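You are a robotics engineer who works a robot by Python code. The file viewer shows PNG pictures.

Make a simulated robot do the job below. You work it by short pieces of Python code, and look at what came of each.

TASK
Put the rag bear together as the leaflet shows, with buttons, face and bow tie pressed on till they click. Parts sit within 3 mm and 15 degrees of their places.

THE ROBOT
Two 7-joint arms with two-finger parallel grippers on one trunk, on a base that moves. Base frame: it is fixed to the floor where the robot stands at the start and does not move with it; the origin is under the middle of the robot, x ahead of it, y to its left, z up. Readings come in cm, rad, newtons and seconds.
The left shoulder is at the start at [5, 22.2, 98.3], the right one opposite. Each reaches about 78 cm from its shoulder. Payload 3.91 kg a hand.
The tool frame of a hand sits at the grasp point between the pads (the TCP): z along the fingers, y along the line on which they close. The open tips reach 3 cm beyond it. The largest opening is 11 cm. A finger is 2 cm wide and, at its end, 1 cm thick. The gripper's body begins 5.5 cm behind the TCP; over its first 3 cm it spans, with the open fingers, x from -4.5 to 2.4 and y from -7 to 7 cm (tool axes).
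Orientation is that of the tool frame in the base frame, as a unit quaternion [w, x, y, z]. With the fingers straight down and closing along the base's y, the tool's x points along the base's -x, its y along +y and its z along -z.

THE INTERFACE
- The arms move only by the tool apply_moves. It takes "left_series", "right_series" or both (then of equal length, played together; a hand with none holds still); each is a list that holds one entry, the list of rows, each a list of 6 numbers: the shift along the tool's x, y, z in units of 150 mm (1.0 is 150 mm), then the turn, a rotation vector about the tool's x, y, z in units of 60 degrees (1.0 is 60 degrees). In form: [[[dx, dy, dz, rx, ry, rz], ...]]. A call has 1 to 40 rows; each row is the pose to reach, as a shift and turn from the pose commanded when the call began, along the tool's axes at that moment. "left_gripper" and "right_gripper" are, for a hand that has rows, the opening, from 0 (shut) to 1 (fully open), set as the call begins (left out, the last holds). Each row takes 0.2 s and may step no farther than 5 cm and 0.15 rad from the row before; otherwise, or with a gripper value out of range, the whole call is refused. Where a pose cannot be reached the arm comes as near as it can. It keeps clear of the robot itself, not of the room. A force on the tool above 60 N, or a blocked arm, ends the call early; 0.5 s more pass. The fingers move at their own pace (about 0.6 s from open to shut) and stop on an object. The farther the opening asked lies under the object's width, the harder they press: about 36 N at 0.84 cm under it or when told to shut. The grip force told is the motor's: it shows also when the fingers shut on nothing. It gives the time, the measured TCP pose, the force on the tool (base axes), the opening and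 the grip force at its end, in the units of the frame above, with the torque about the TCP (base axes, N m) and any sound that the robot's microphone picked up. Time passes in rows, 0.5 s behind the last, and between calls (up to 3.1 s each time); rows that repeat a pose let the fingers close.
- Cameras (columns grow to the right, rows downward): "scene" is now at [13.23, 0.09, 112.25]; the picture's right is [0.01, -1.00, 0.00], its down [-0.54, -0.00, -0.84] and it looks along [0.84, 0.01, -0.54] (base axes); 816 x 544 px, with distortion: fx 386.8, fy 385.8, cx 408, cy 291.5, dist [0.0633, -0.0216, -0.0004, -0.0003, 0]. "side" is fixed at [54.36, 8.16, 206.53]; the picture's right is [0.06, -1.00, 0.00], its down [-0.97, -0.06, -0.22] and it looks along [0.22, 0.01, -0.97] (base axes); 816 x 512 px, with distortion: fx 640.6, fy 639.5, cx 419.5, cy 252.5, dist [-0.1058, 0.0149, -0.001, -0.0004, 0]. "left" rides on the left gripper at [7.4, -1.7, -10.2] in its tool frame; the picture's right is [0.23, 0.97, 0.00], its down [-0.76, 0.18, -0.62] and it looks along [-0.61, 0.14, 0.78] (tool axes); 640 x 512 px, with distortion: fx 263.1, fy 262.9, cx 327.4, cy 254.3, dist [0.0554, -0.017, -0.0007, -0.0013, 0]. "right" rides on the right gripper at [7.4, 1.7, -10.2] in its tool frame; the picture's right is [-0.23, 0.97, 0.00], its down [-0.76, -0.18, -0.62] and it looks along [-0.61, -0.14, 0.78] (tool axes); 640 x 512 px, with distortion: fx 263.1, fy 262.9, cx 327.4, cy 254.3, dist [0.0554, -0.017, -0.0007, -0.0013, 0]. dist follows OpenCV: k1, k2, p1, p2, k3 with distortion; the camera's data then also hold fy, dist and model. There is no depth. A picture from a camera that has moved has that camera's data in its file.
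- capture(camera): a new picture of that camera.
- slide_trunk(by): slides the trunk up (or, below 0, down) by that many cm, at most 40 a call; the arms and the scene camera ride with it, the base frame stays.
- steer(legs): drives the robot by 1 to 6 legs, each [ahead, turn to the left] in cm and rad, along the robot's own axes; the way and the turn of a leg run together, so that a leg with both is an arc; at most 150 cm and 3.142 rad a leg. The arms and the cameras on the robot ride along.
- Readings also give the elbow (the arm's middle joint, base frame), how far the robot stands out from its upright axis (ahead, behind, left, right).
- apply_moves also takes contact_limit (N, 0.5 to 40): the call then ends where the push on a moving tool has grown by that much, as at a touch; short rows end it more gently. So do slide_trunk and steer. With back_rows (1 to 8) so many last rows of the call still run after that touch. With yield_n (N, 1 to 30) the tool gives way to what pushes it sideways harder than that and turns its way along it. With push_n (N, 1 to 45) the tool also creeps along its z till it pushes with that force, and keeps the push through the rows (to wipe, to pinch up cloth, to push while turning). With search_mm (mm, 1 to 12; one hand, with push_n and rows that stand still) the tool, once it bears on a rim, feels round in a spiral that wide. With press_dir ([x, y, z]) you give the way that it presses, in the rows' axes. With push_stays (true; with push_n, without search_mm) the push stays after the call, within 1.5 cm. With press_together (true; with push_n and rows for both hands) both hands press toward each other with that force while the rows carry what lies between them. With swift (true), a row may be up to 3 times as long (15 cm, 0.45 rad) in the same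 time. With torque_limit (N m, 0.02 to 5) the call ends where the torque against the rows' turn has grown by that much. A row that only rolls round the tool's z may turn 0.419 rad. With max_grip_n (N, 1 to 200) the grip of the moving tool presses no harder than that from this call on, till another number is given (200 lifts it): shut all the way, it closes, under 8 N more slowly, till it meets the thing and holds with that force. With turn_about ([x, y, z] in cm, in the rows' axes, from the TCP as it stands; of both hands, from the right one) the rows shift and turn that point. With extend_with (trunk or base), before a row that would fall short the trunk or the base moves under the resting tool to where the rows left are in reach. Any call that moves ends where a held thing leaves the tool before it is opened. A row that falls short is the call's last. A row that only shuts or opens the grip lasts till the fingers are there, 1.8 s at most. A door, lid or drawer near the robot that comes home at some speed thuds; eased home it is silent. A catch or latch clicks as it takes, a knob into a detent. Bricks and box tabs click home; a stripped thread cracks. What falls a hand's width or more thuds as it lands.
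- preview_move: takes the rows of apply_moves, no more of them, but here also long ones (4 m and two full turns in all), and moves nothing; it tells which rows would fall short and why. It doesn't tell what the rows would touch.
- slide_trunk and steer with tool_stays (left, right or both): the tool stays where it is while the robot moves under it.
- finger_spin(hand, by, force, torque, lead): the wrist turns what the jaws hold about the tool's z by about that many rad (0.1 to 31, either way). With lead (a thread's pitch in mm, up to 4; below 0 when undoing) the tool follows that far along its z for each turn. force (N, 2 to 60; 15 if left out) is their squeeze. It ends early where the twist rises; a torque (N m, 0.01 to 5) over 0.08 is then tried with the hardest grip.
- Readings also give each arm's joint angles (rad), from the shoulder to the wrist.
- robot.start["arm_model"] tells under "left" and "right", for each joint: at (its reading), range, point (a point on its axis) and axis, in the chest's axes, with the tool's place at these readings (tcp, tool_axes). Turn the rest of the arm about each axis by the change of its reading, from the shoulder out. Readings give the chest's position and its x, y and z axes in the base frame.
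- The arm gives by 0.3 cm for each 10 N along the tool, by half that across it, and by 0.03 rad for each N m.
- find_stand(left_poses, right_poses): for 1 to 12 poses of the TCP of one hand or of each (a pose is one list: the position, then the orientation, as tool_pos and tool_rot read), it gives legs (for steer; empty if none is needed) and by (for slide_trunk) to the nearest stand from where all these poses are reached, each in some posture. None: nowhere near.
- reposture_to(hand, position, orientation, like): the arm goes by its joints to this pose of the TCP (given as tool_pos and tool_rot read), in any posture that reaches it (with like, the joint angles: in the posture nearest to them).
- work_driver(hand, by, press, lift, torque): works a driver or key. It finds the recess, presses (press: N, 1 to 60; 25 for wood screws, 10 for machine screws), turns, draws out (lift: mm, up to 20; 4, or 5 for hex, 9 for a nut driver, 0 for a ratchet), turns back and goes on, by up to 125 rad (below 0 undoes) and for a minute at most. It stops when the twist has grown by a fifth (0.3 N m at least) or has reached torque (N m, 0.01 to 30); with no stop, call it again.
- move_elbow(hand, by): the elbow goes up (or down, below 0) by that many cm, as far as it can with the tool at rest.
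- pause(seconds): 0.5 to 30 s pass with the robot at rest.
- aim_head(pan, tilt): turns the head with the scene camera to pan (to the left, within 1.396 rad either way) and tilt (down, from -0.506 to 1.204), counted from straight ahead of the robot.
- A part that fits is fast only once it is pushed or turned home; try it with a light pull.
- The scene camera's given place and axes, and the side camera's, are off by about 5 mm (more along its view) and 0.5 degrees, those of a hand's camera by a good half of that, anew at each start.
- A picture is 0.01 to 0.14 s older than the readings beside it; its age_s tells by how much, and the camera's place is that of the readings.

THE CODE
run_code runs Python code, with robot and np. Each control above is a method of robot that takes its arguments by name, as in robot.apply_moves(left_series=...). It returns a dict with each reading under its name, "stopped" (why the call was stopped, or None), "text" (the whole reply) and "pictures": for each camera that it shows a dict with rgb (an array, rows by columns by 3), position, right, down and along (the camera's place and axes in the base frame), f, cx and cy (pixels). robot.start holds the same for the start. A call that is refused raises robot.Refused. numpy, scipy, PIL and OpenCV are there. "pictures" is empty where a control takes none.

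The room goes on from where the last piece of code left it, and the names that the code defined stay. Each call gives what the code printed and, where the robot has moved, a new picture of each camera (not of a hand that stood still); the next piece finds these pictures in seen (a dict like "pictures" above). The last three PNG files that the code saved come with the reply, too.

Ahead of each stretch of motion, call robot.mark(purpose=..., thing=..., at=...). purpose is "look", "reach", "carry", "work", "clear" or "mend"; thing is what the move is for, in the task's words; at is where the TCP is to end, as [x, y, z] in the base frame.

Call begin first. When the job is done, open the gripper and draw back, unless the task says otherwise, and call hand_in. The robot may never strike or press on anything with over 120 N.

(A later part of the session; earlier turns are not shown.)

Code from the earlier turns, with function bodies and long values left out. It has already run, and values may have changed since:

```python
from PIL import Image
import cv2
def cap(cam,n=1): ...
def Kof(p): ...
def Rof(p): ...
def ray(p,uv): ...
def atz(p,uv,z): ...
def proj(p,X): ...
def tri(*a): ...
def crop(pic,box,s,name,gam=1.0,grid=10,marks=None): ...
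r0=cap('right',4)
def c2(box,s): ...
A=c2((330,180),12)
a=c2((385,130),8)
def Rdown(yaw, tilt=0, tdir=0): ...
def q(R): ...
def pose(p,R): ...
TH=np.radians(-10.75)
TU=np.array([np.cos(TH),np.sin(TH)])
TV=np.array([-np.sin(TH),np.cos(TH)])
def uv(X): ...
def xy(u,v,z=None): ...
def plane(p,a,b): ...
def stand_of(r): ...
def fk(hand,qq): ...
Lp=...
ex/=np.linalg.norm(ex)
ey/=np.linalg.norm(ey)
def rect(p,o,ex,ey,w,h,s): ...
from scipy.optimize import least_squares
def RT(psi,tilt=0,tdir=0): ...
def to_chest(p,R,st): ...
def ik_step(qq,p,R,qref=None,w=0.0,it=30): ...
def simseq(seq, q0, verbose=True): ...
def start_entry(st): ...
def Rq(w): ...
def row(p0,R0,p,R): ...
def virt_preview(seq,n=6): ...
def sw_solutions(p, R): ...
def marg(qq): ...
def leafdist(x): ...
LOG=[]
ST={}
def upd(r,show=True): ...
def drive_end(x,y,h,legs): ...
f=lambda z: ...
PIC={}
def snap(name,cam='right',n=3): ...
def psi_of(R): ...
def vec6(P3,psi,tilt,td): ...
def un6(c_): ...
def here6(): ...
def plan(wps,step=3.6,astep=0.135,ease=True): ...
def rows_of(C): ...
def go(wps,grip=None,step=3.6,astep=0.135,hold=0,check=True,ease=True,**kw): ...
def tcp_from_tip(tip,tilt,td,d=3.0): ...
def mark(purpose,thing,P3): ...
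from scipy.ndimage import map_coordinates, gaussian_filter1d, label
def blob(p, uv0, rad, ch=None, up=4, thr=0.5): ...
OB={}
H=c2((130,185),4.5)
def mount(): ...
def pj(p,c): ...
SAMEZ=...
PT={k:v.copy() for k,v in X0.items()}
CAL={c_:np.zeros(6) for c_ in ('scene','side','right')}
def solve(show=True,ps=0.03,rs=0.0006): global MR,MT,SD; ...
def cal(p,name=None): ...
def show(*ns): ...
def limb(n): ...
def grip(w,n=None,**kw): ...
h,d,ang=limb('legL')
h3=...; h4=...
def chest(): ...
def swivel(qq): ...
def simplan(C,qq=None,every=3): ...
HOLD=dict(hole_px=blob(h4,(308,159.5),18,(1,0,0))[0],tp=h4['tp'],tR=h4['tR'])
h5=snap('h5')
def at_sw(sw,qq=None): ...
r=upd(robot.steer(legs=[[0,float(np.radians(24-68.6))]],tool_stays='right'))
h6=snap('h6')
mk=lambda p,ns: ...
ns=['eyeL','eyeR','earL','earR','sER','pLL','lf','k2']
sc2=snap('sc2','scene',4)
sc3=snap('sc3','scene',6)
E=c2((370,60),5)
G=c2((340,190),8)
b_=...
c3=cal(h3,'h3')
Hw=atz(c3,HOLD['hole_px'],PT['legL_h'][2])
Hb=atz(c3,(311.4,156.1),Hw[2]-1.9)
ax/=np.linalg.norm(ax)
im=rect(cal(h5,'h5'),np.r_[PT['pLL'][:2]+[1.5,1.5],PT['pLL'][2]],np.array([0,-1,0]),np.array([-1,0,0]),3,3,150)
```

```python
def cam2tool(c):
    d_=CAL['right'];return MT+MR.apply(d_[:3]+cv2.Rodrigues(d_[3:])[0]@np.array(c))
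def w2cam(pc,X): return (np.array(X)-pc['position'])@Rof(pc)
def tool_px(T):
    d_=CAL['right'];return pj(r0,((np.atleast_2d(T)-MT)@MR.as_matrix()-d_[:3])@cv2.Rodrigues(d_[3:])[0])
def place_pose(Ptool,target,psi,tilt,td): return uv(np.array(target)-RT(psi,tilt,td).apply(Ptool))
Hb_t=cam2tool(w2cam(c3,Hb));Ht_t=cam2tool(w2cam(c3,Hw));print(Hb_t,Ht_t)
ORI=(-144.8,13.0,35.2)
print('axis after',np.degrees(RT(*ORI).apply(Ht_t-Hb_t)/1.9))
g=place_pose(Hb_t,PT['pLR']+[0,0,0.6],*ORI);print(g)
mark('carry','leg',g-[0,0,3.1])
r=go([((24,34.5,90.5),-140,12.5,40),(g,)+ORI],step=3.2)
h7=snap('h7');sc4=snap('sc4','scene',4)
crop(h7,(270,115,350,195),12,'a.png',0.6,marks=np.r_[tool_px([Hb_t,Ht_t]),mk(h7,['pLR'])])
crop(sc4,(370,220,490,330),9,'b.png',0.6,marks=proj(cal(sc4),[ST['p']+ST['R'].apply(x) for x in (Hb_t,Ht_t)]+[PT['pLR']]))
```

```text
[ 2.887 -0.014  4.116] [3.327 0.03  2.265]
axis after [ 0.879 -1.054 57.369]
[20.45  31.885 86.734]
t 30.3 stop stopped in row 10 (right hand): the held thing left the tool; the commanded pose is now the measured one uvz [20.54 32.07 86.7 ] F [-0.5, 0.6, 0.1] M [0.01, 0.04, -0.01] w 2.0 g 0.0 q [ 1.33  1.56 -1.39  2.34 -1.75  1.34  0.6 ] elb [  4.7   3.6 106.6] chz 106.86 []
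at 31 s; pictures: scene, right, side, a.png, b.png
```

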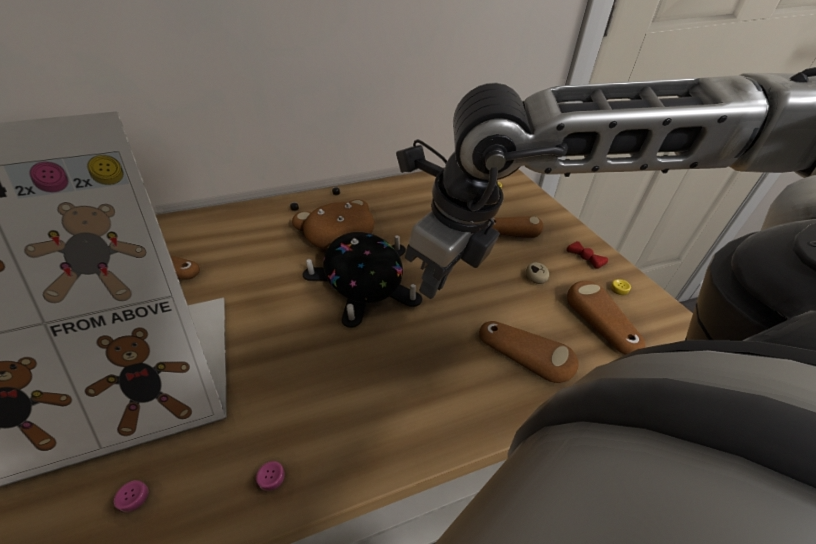

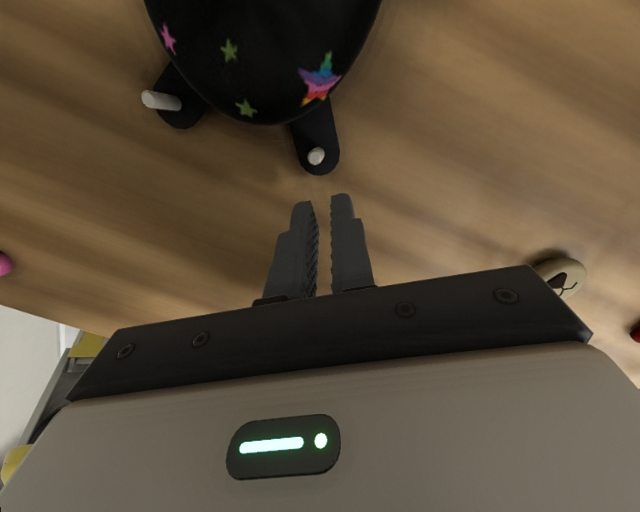

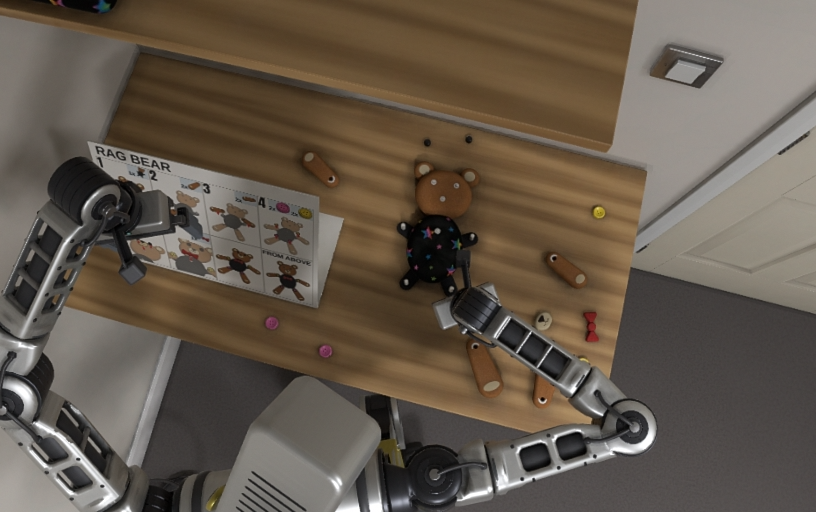

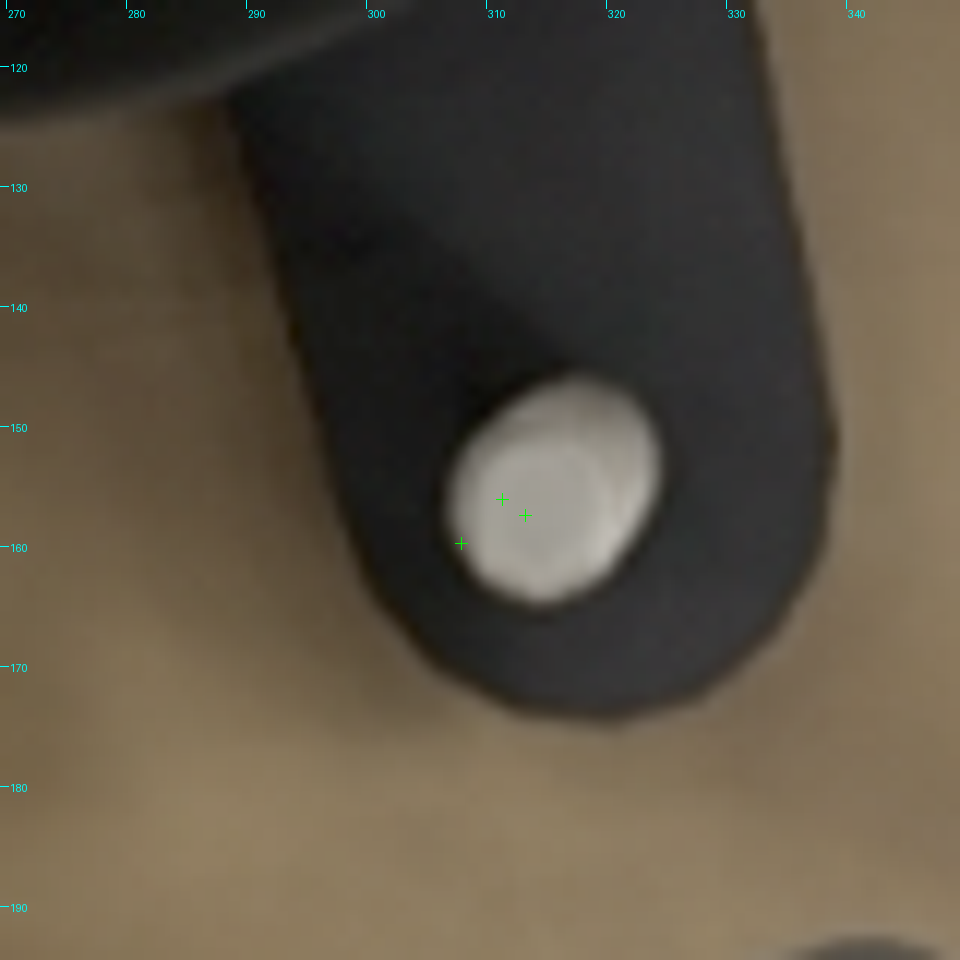

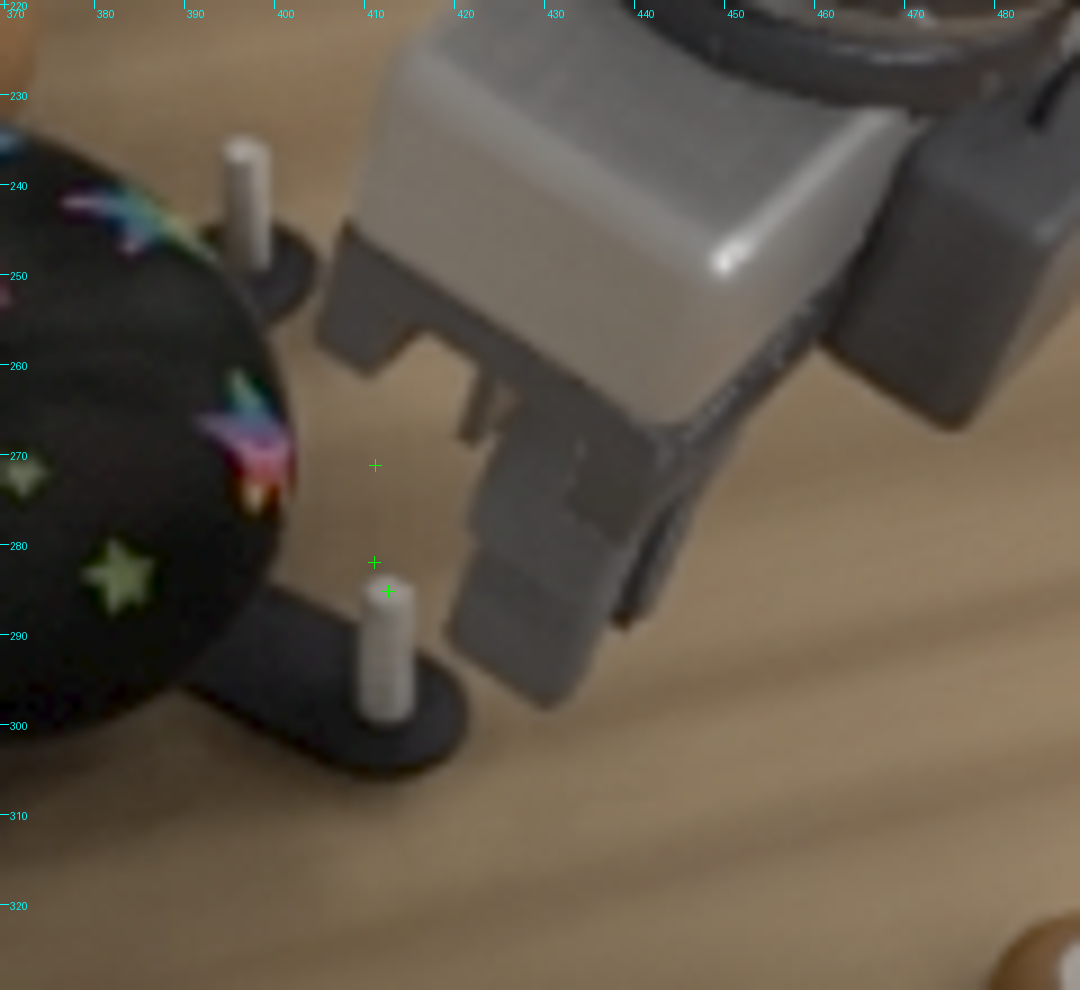

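```python
print(LOG[-1]['text'][:700])
sd1=snap('sd1','side',4)
W_=[crop(p,(250,100,410,310),3,None,0.6,grid=20) for p in (h4,h5,h6)]
Image.fromarray(np.hstack([np.array(x) for x in W_])).save('a.png')
crop(sc3,(245,150,365,250),9,'b.png',0.6)
crop(sc4,(465,270,650,395),6,'c.png',0.6)
for n,box in (('bear',(345,225,400,325)),):
    A_=cv2.cvtColor(sc3['avg'][box[1]:box[3],box[0]:box[2]],cv2.COLOR_RGB2GRAY);B_=cv2.cvtColor(sc4['avg'][box[1]:box[3],box[0]:box[2]],cv2.COLOR_RGB2GRAY)
    print(cv2.findTransformECC(A_,B_,np.eye(2,3,dtype=np.float32),cv2.MOTION_EUCLIDEAN))
print(sc3['position'],sc4['position'])
```

```text
time_s: 30.3
left_tool_pos: [74.72, 47.33, 120.13]
left_tool_rot: [0.0, -0.113, 0.994, 0.001]
left_ft_force: [0.0, -1.0, -0.8]
left_moment: [-0.01, 0.01, 0.04]
left_grip_width: 11.01
left_finger_force: 0.0
left_joint angles: [2.313, 0.311, -1.709, 1.038, -0.988, 2.002, -2.334]
left_elbow: [52.31, 59.81, 126.39]
right_tool_pos: [73.01, 1.48, 86.7]
right_tool_rot: [-0.024, 0.971, 0.21, 0.112]
right_ft_force: [-0.5, 0.6, 0.1]
right_moment: [0.01, 0.04, -0.01]
right_grip_width: 2.0
right_finger_force: 0.0
right_joint angles: [1.332, 1.555, -1.393, 2.335, -1.747, 1.337, 0.599]
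right_elbow: [52.1, -23.52, 106.59]
right joints allow a turn about the tool's z of: [2.269, -3.491]
trunk travel left (d
(0.9591299770126024, array([[ 1.   ,  0.   , -0.11 ],
       [-0.   ,  1.   ,  0.187]], dtype=float32))
[ 44.29  22.07 118.83] [ 44.29  22.07 118.83]
at 31 s; pictures: a.png, b.png, c.png
```

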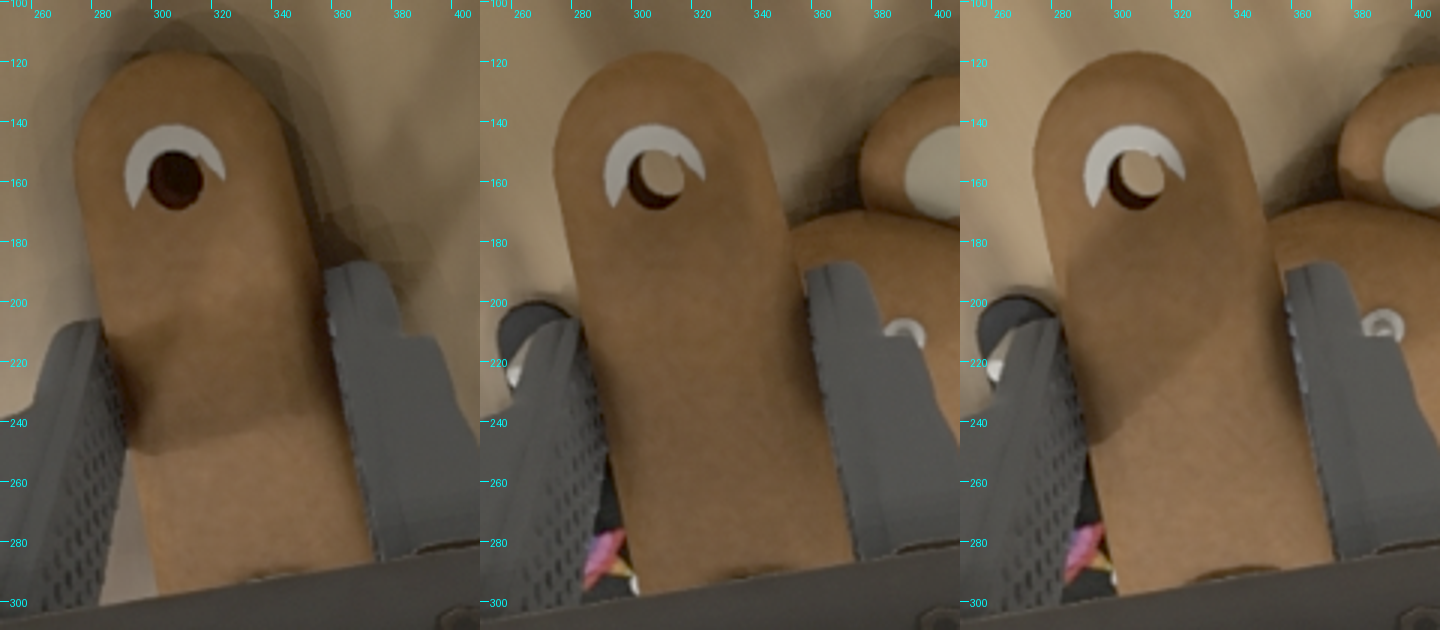

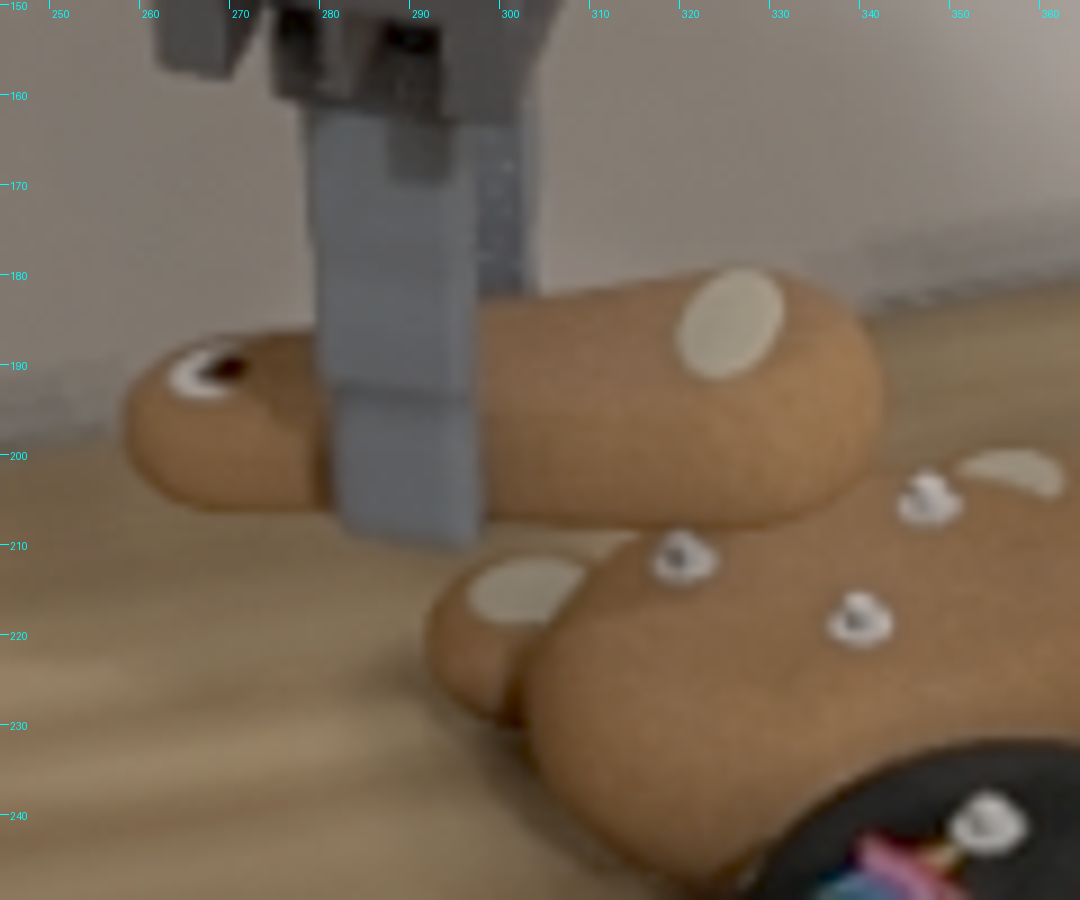

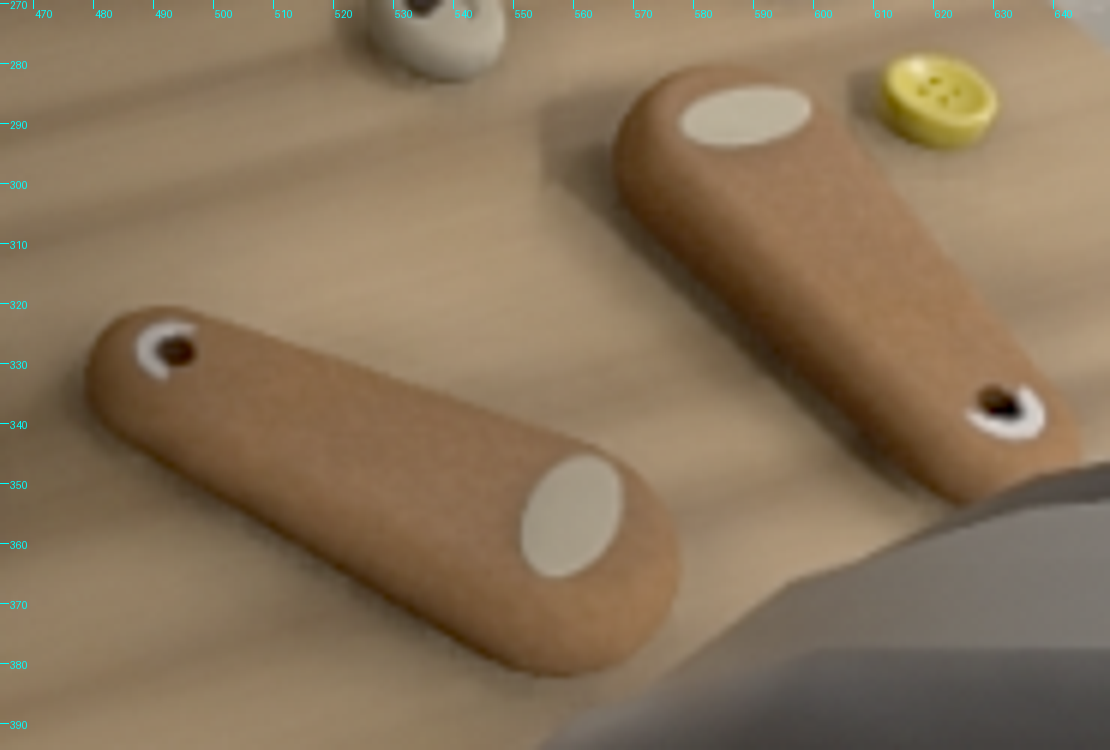

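```python
J=c2((465,270),6)
OB[('sc4','legD_h')]=(J(176,351),.5);OB[('sc4','legD_p')]=(blob(sc4,(560,355),17)[0],.5)
OB[('sc4','legR_h')]=(J(997,403),.5);OB[('sc4','legR_p')]=(blob(sc4,(588.5,288.5),17)[0],.5);OB[('sc4','y2')]=(J(938,92),.6)
OB[('sc4','pLR')]=(c2((370,220),9)(388,590),.5);OB[('sc4','pAR')]=(c2((370,220),9)(244,150),.5)
K_=c2((100,440),6)
OB[('sc3','k1')]=(K_(176,326),.5);OB[('sc3','k2')]=(K_(1018,205),.5)
OB[('sd1','legD_p')]=(blob(sd1,(492,386),11)[0],.4)
OB[('h7','pLR')]=(c2((270,115),12)(538,513),.4)
SAMEZ[1].append('legD_h');SAMEZ[2].append('legD_p')
solve(ps=0.08,rs=0.002);show('legD_h','legD_p','pLR','legR_h','legR_p');h,d,ang=limb('legD');print(ang,np.linalg.norm(PT['legD_h']-PT['legD_p']),np.linalg.norm(PT['legR_h']-PT['legR_p']))
for lean in (0,-6):
    tip=np.r_[h[:2]+4.0*d,80.35];g=tcp_from_tip(tip,abs(lean),ang)
    C=plan([(g+[0,0,4],ang,abs(lean),ang),(g,ang,abs(lean),ang)]);simplan(C,every=9);print(robot.preview_move(right_series=[rows_of(C)])['text'])
crop(h7,(130,0,400,185),4,'a.png',0.6,marks=mk(h7,list(SD)))
```

```text
{'scene': array([-0.1 ,  0.45, -0.75,  0.29,  0.07,  0.22]), 'side': array([ 0.19, -0.06,  0.46,  0.15,  0.12, -0.09]), 'right': array([ 0.06,  0.05, -0.08,  0.01,  0.14, -0.24])} fing [0.98 2.99 0.05] 1.3
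big: [('sc0', 'earR', [-1.1, 0.2])]
legD_h [13.71 26.81 81.84] [0.13 0.12 0.16]
legD_p [ 7.09 22.14 82.58] [0.12 0.1  0.16]
pLR [23.52 34.03 82.77] [0.07 0.07 0.16]
legR_h [ 7.1  12.03 81.84] [0.13 0.1  0.16]
legR_p [15.09 12.05 82.58] [0.12 0.1  0.16]
-144.81106295625827 8.139932249688762 8.021587326349872
0 [  19.   31.   87. -145.    9.    6.] [ 1.33  1.61 -1.39  2.38 -1.72  1.36  0.58] sw 88 elb [  3.   3. 107.] 0.0
5 [  10.   25.   83. -145.    0.    0.] [ 1.26  1.87 -1.53  2.51 -1.72  1.34  0.46] sw 80 elb [ -4.   1. 109.] 0.6
right hand would fall short: row 4, 5, 6 (row 4: joint 4 at its end (1 is at the shoulder); short by 1.9 cm and 0.035 rad; the last pose is in reach with the trunk moved by 5.0 cm; with extend_with the robot looks for a place from which the rows are in reach)
0 [  19.   31.   87. -145.    8.    6.] [ 1.33  1.6  -1.39  2.37 -1.71  1.38  0.58] sw 88 elb [  4.   3. 107.] 0.0
5 [  11.   25.   83. -145.   -5.   -3.] [ 1.25  1.78 -1.5   2.48 -1.67  1.46  0.51] sw 81 elb [ -1.   1. 108.] 0.0
every row is in reach
at 31 s; pictures: scene, side, a.png
```

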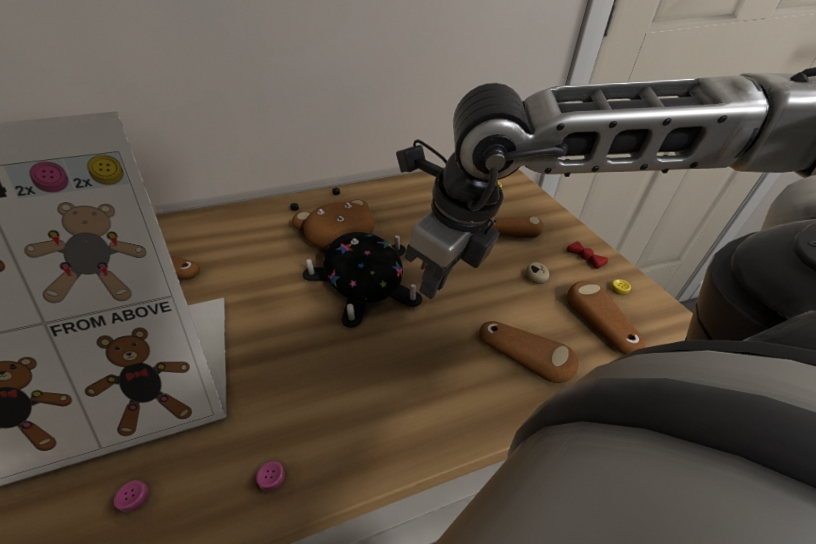

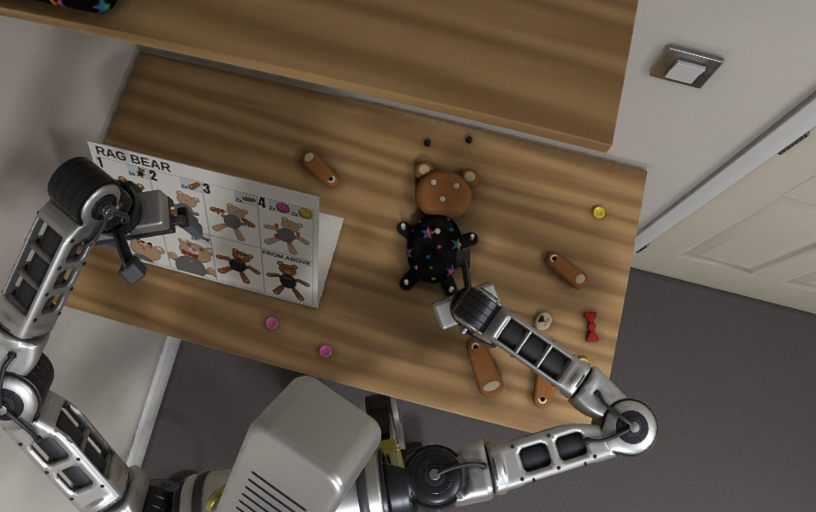

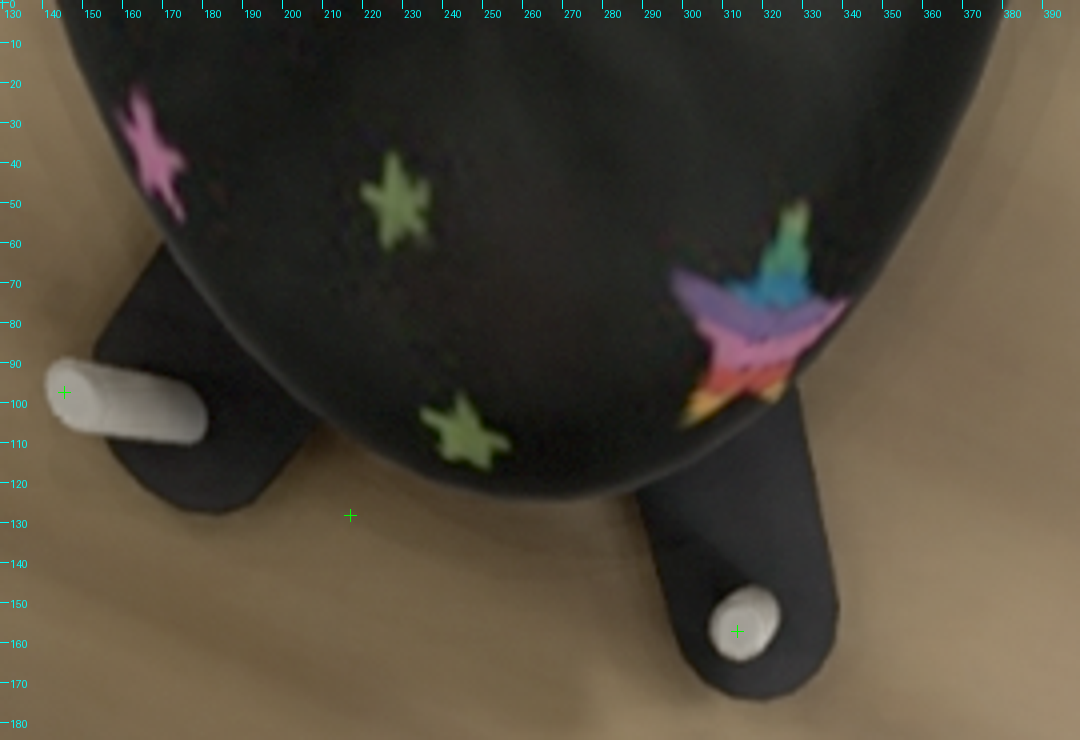

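```python
OB[('h7','pLL')]=(c2((130,0),4)(66,395),.6)
tip=np.r_[h[:2]+4.0*d,80.3];g=tcp_from_tip(tip,7,ang)
mark('mend','leg',g)
r=go([((13.5,26.7,86.8),ang,3,ang),(g,ang,7,ang)],grip=6.5,step=2.4)
h8=snap('h8',n=2)
crop(h8,(230,100,420,320),5,'a.png',0.7,marks=mk(h8,['legD_h','legD_p']))
```

```text
t 32.7 stop None uvz [10.73 24.64 83.35] F [0.0, -0.1, -0.1] M [0.01, 0.0, 0.02] w 6.45 g 0.1 q [ 1.2   1.76 -1.45  2.47 -1.66  1.47  0.51] elb [ -1.    1.3 108.5] chz 106.86 []
at 33 s; pictures: scene, right, side, a.png
```

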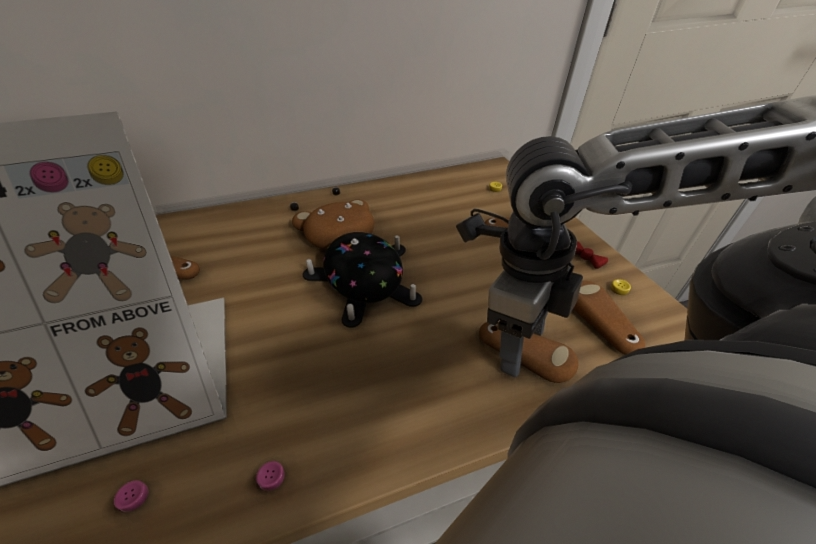

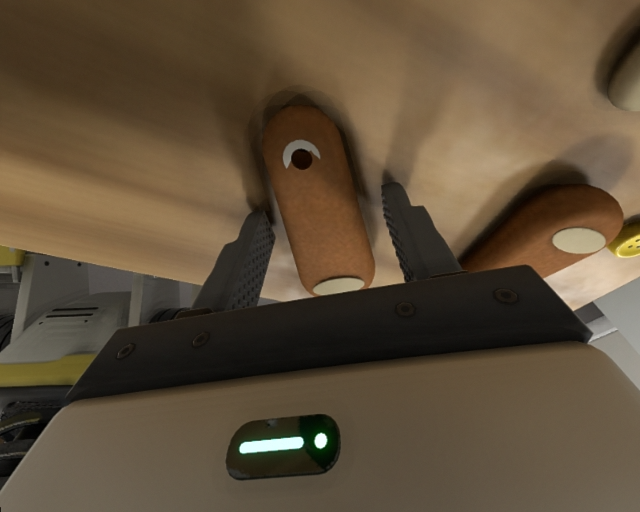

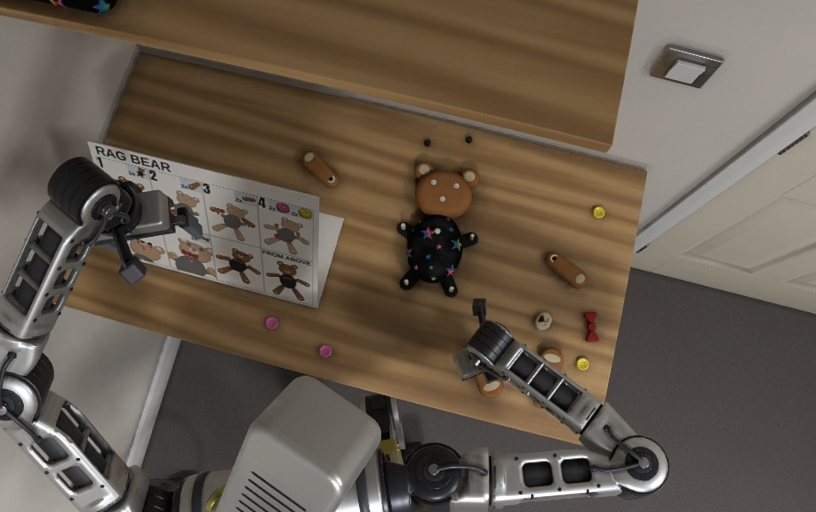

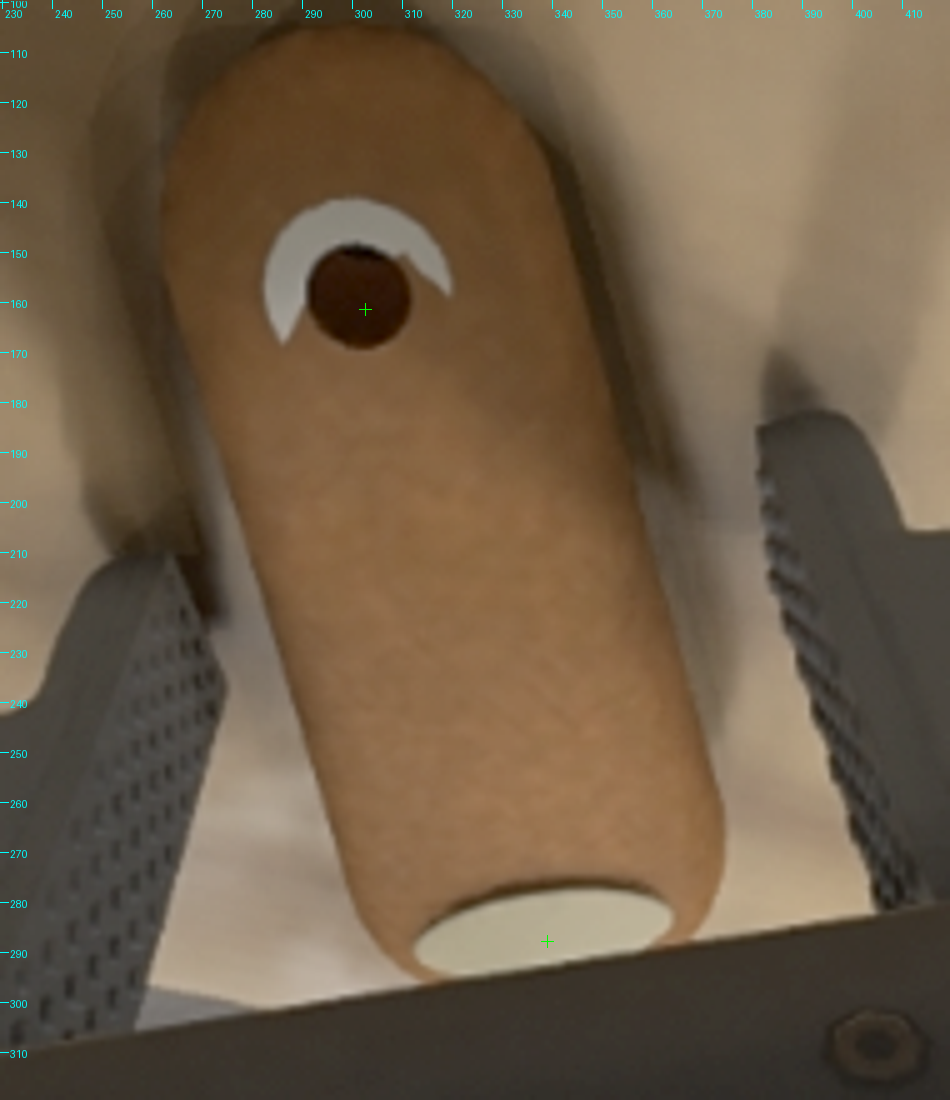

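```python
r=grip(3.3,28)
h9=snap('h9')
OB[('h8','legD_h')]=(blob(h8,(301.5,159),20,(1,0,0))[0],.4);OB[('h8','legR_p')]=(blob(h8,(579,240),32)[0],.6)
def star(p,x,rad):
    u,v=x;x0,y0=int(round(u))-rad,int(round(v))-rad;im=p['avg'][max(y0,0):y0+2*rad+1,max(x0,0):x0+2*rad+1].max(2)
    bg=np.percentile(im,30);w=np.clip((im-bg)/(im.max()-bg)-.2,0,.5);lb,n=label(w>0);w=w*(lb==lb[np.unravel_index(im.argmax(),im.shape)])
    yy,xx=np.mgrid[:im.shape[0],:im.shape[1]];return (max(x0,0)+(w*xx).sum()/w.sum(),max(y0,0)+(w*yy).sum()/w.sum())
for pn,l in dict(sd0=[('g1',a(388,1189),4),('g2',a(369,1100),3),('pk1',a(249,1101),4),('bl1',a(346,1015),4),('pk2',a(433,934),4),('bl2',a(528,796),4)],
   sc3=[('g1',G(347,752),6),('g2',G(260,661),5),('pk1',G(105,749),6),('bl1',G(169,604),5),('pk2',G(218,502),5)],
   sc0=[('g1',A(552,652),4),('g2',A(521,553),3),('pk1',A(335,592),4),('bl1',A(490,502),4),('pk2',A(623,453),4)],
   h1=[('bl2',H(561,517),6)],
   h7=[('g1',(245,108),14),('g2',(228.5,50),15),('pk1',(167,38),19)]).items():
    for n,x,rad in l: OB[(pn,n)]=(star(PIC[pn],x,rad),.5)
del OB[('h1','bl2')];del OB[('sd0','bl2')]
solve(ps=0.08,rs=0.002);show('legD_h','pLR','pLL','g1','g2','pk1','tFR')
def inhand_limb(pic,cpic,px,zh,dvec,pitch):
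    c_=cal(PIC[cpic],cpic);Hw=atz(c_,px,zh);dw=np.r_[dvec[0]*TU+dvec[1]*TV,0]
    Hb=Hw-1.9*(np.array([0,0,np.cos(np.radians(pitch))])-dw*np.sin(np.radians(pitch)))
    return cam2tool(w2cam(c_,Hw)),cam2tool(w2cam(c_,Hb))
b_=blob(h9,(305,158),20,(1,0,0));print(b_)
Ht_t,Hb_t=inhand_limb('h9','h8',b_[0],PT['legD_h'][2],d,2.7);print(Ht_t,Hb_t,psi_of(ST['R']))
crop(h9,(230,100,420,320),5,'a.png',0.7,marks=tool_px([Ht_t,Hb_t]))
```

```text
t 34.1 stop None uvz [10.74 24.64 83.34] F [0.1, 0.3, -0.5] M [0.04, -0.04, 0.01] w 4.09 g 24.8 q [ 1.2   1.76 -1.45  2.47 -1.66  1.47  0.51] elb [ -1.    1.3 108.5] chz 106.86 []
{'scene': array([-0.14,  0.34, -0.89,  0.24,  0.13,  0.24]), 'side': array([ 0.15, -0.1 ,  0.3 ,  0.13,  0.14, -0.06]), 'right': array([ 0.11,  0.07, -0.1 ,  0.01,  0.  , -0.37])} fing [0.98 3.01 0.06] 1.2
big: [('h8', 'legR_p', [-0.1, -1.8]), ('sc0', 'earR', [-1.2, 0.2]), ('sc4', 'legD_h', [-1.8, -0.6])]
legD_h [13.95 26.92 81.86] [0.13 0.09 0.15]
pLR [23.52 34.04 82.88] [0.07 0.06 0.15]
pLL [22.69 42.99 82.88] [0.07 0.06 0.15]
g1 [24.35 37.93 83.64] [0.07 0.06 0.16]
g2 [26.22 38.87 84.4 ] [0.07 0.06 0.16]
pk1 [25.61 41.73 83.78] [0.07 0.07 0.16]
tFR [ 0.63 -0.35 79.95] [0.17 0.14 0.21]
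((np.float64(304.2596689049756), np.float64(159.51095481980428)), array([0.86, 0.88]), 81)
[3.86  0.111 0.749] [4.001 0.114 2.644] (np.float64(-144.60337308658828), np.float64(7.04028789282095), np.float64(-144.70156386755838))
at 34 s; pictures: scene, right, side, a.png
```

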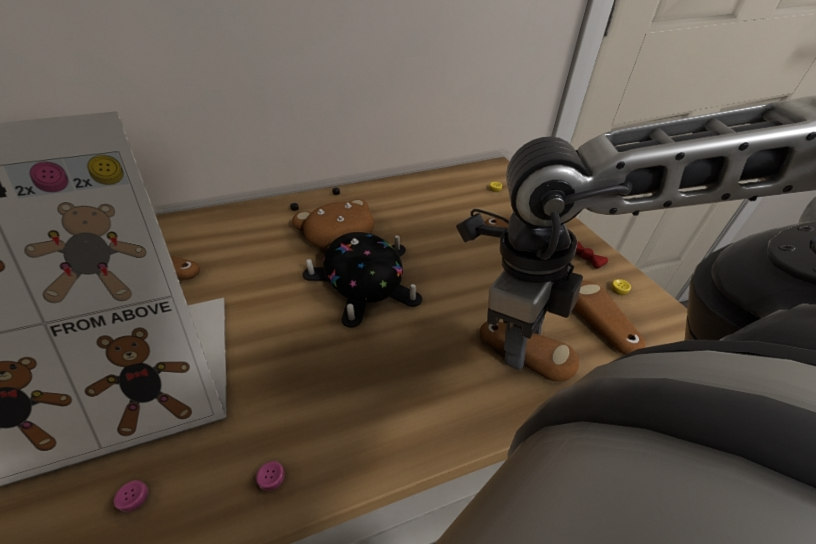

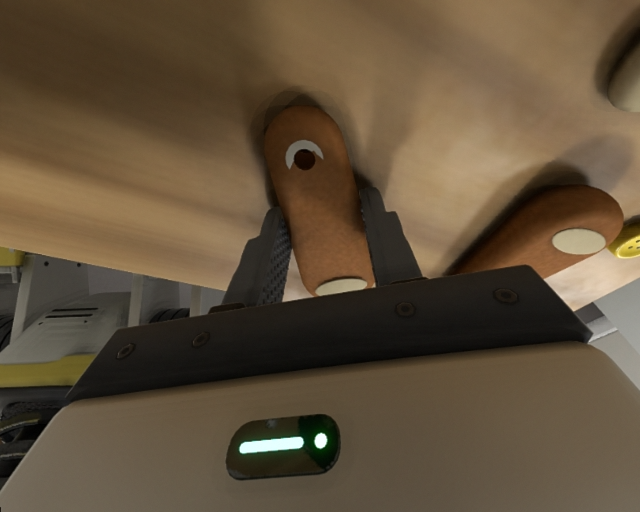

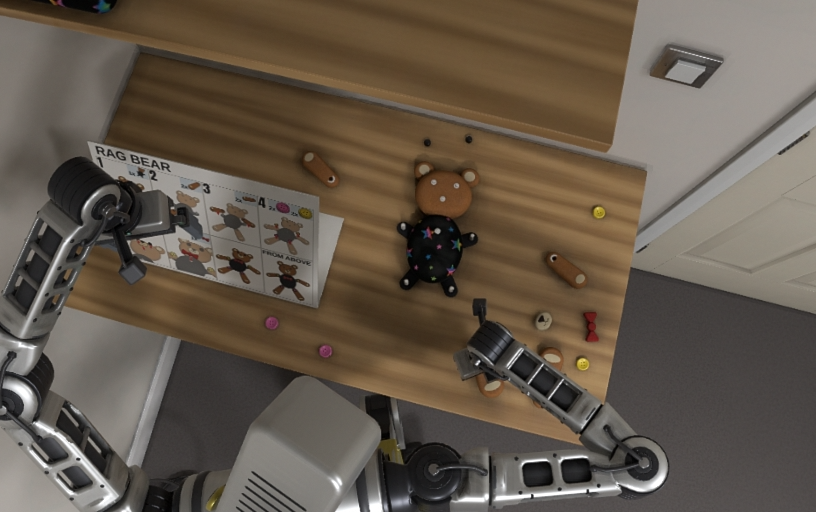

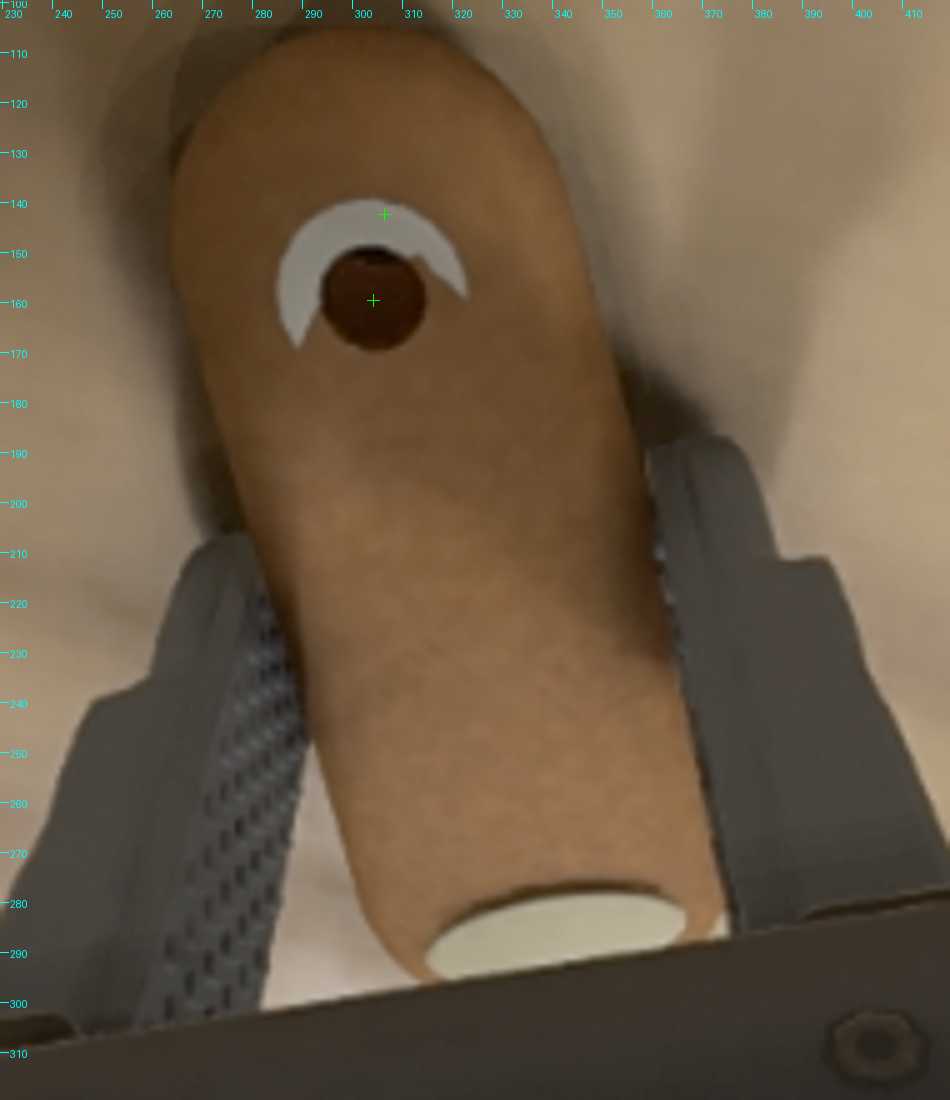

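```python
def circ_fit(pc,X,r0_,r1_,angs,ch=(0,0,1),sign=-1,n=None,fixr=None,ret=False):
    # fit a circle in the level plane (or normal n) through X to the strongest edge between radii r0_, r1_ ; angs in table frame (deg)
    X=np.array(X,float);g=pc['avg']@np.array(ch,float);e1=np.r_[TU,0];e2=np.r_[TV,0]
    if n is not None: e1=e1-n*(n@e1);e1/=np.linalg.norm(e1);e2=np.cross(n,e1)
    for it in range(3):
        rs=np.linspace(r0_,r1_,80);pts=[];ws=[]
        for a_ in np.radians(angs):
            dv=np.cos(a_)*e1+np.sin(a_)*e2;U=proj(pc,X+np.outer(rs,dv));pr=map_coordinates(g,[U[:,1],U[:,0]],order=3,mode='nearest',prefilter=False)
            gr=np.gradient(gaussian_filter1d(pr,1.5));gr=np.abs(gr) if sign==0 else gr*sign;i=np.argmax(gr)
            if 1<i<78:
                dn=gr[i-1]-2*gr[i]+gr[i+1];o=0.5*(gr[i-1]-gr[i+1])/dn if dn else 0;rr=rs[i]+o*(rs[1]-rs[0]);pts.append([rr*np.cos(a_),rr*np.sin(a_)])
        pts=np.array(pts)
        f=lambda z:np.linalg.norm(pts-z[:2],axis=1)-(fixr or z[2])
        s=least_squares(f,[0,0,(r0_+r1_)/2],loss='cauchy',f_scale=0.015);X=X+s.x[0]*e1+s.x[1]*e2
    out=(X,fixr or round(s.x[2],3),round(float(np.median(np.abs(f(s.x)))),3),len(pts))
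    return out
del OB[('sc4','legD_h')];del OB[('h8','legR_p')]
solve(ps=0.08,rs=0.002)
for pn,cn_,n_,an in (('h2','h2','legL_h',102),('h3','h3','legL_h',102),('h8','h8','legD_h',35),('h9','h8','legD_h',35)):
    pc=cal(PIC[cn_],cn_);pc['avg']=PIC[pn]['avg']
    o=circ_fit(pc,PT[n_],0.55,1.0,np.arange(an-85,an+86,5));print(pn,uv(o[0]),o[1:],proj(pc,o[0]),uv(PT[n_]))
```

```text
{'scene': array([-0.08,  0.48, -0.73,  0.3 ,  0.07,  0.23]), 'side': array([ 0.2 , -0.05,  0.48,  0.15,  0.12, -0.09]), 'right': array([ 0.07,  0.07, -0.08,  0.03,  0.12, -0.23])} fing [0.98 3.   0.05] 1.3
big: [('sc0', 'earR', [-1.1, 0.2])]
h2 [50.901 72.493 81.827] (np.float64(0.799), 0.003, 35) [[320.571 146.49 ]] [50.901 72.489 81.827]
h3 [50.9   72.495 81.827] (np.float64(0.79), 0.003, 35) [[305.125 160.756]] [50.901 72.489 81.827]
h8 [13.783 26.885 81.827] (np.float64(0.788), 0.004, 35) [[301.245 158.566]] [13.765 26.874 81.827]
h9 [13.815 26.768 81.827] (np.float64(0.794), 0.004, 35) [[304.117 158.895]] [13.765 26.874 81.827]
at 34 s; pictures: none, as the robot has not moved
```

```python
Ht_t,Hb_t=inhand_limb('h9','h8',(304.12,158.9),PT['legD_h'][2],d,2.7);print(Ht_t,Hb_t)
ORI=(-144.8,4.3,-144.8)
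g=place_pose(Hb_t,PT['pLR']+[0,0,0.9],*ORI);print(g,RT(*ORI).apply(Ht_t-Hb_t))
mark('carry','leg',g-[0,0,3.4])
p0=uv(ST['p'])
r=go([((p0[0]+1.5,p0[1]+1.0,86),-144.8,6,-144.8),((g[0]-3.5,g[1]-2.5,g[2]+0.4),)+ORI,(g,)+ORI],step=2.4)
h10=snap('h10');sc5=snap('sc5','scene',4)
crop(h10,(130,0,400,220),4,'a.png',0.6,marks=np.r_[tool_px([Hb_t,Ht_t]),mk(h10,['pLR','pLL','g1','g2','pk1'])])
crop(sc5,(370,220,490,330),9,'b.png',0.6,marks=proj(cal(sc5,'sc4'),[ST['p']+ST['R'].apply(x) for x in (Hb_t,Ht_t)]+[PT['pLR']]))
```

```text
[3.781 0.054 1.071] [3.925 0.053 2.965]
[20.467 31.936 86.914] [-0.001 -0.002  1.9  ]
t 36.0 stop None uvz [20.59 32.03 86.94] F [0.8, -1.0, -0.4] M [-0.02, -0.01, 0.02] w 4.09 g 25.2 q [ 1.32  1.35 -1.34  2.14 -1.58  1.66  0.58] elb [  9.2   6.7 105.3] chz 107.01 []
at 36 s; pictures: scene, right, side, a.png, b.png
```

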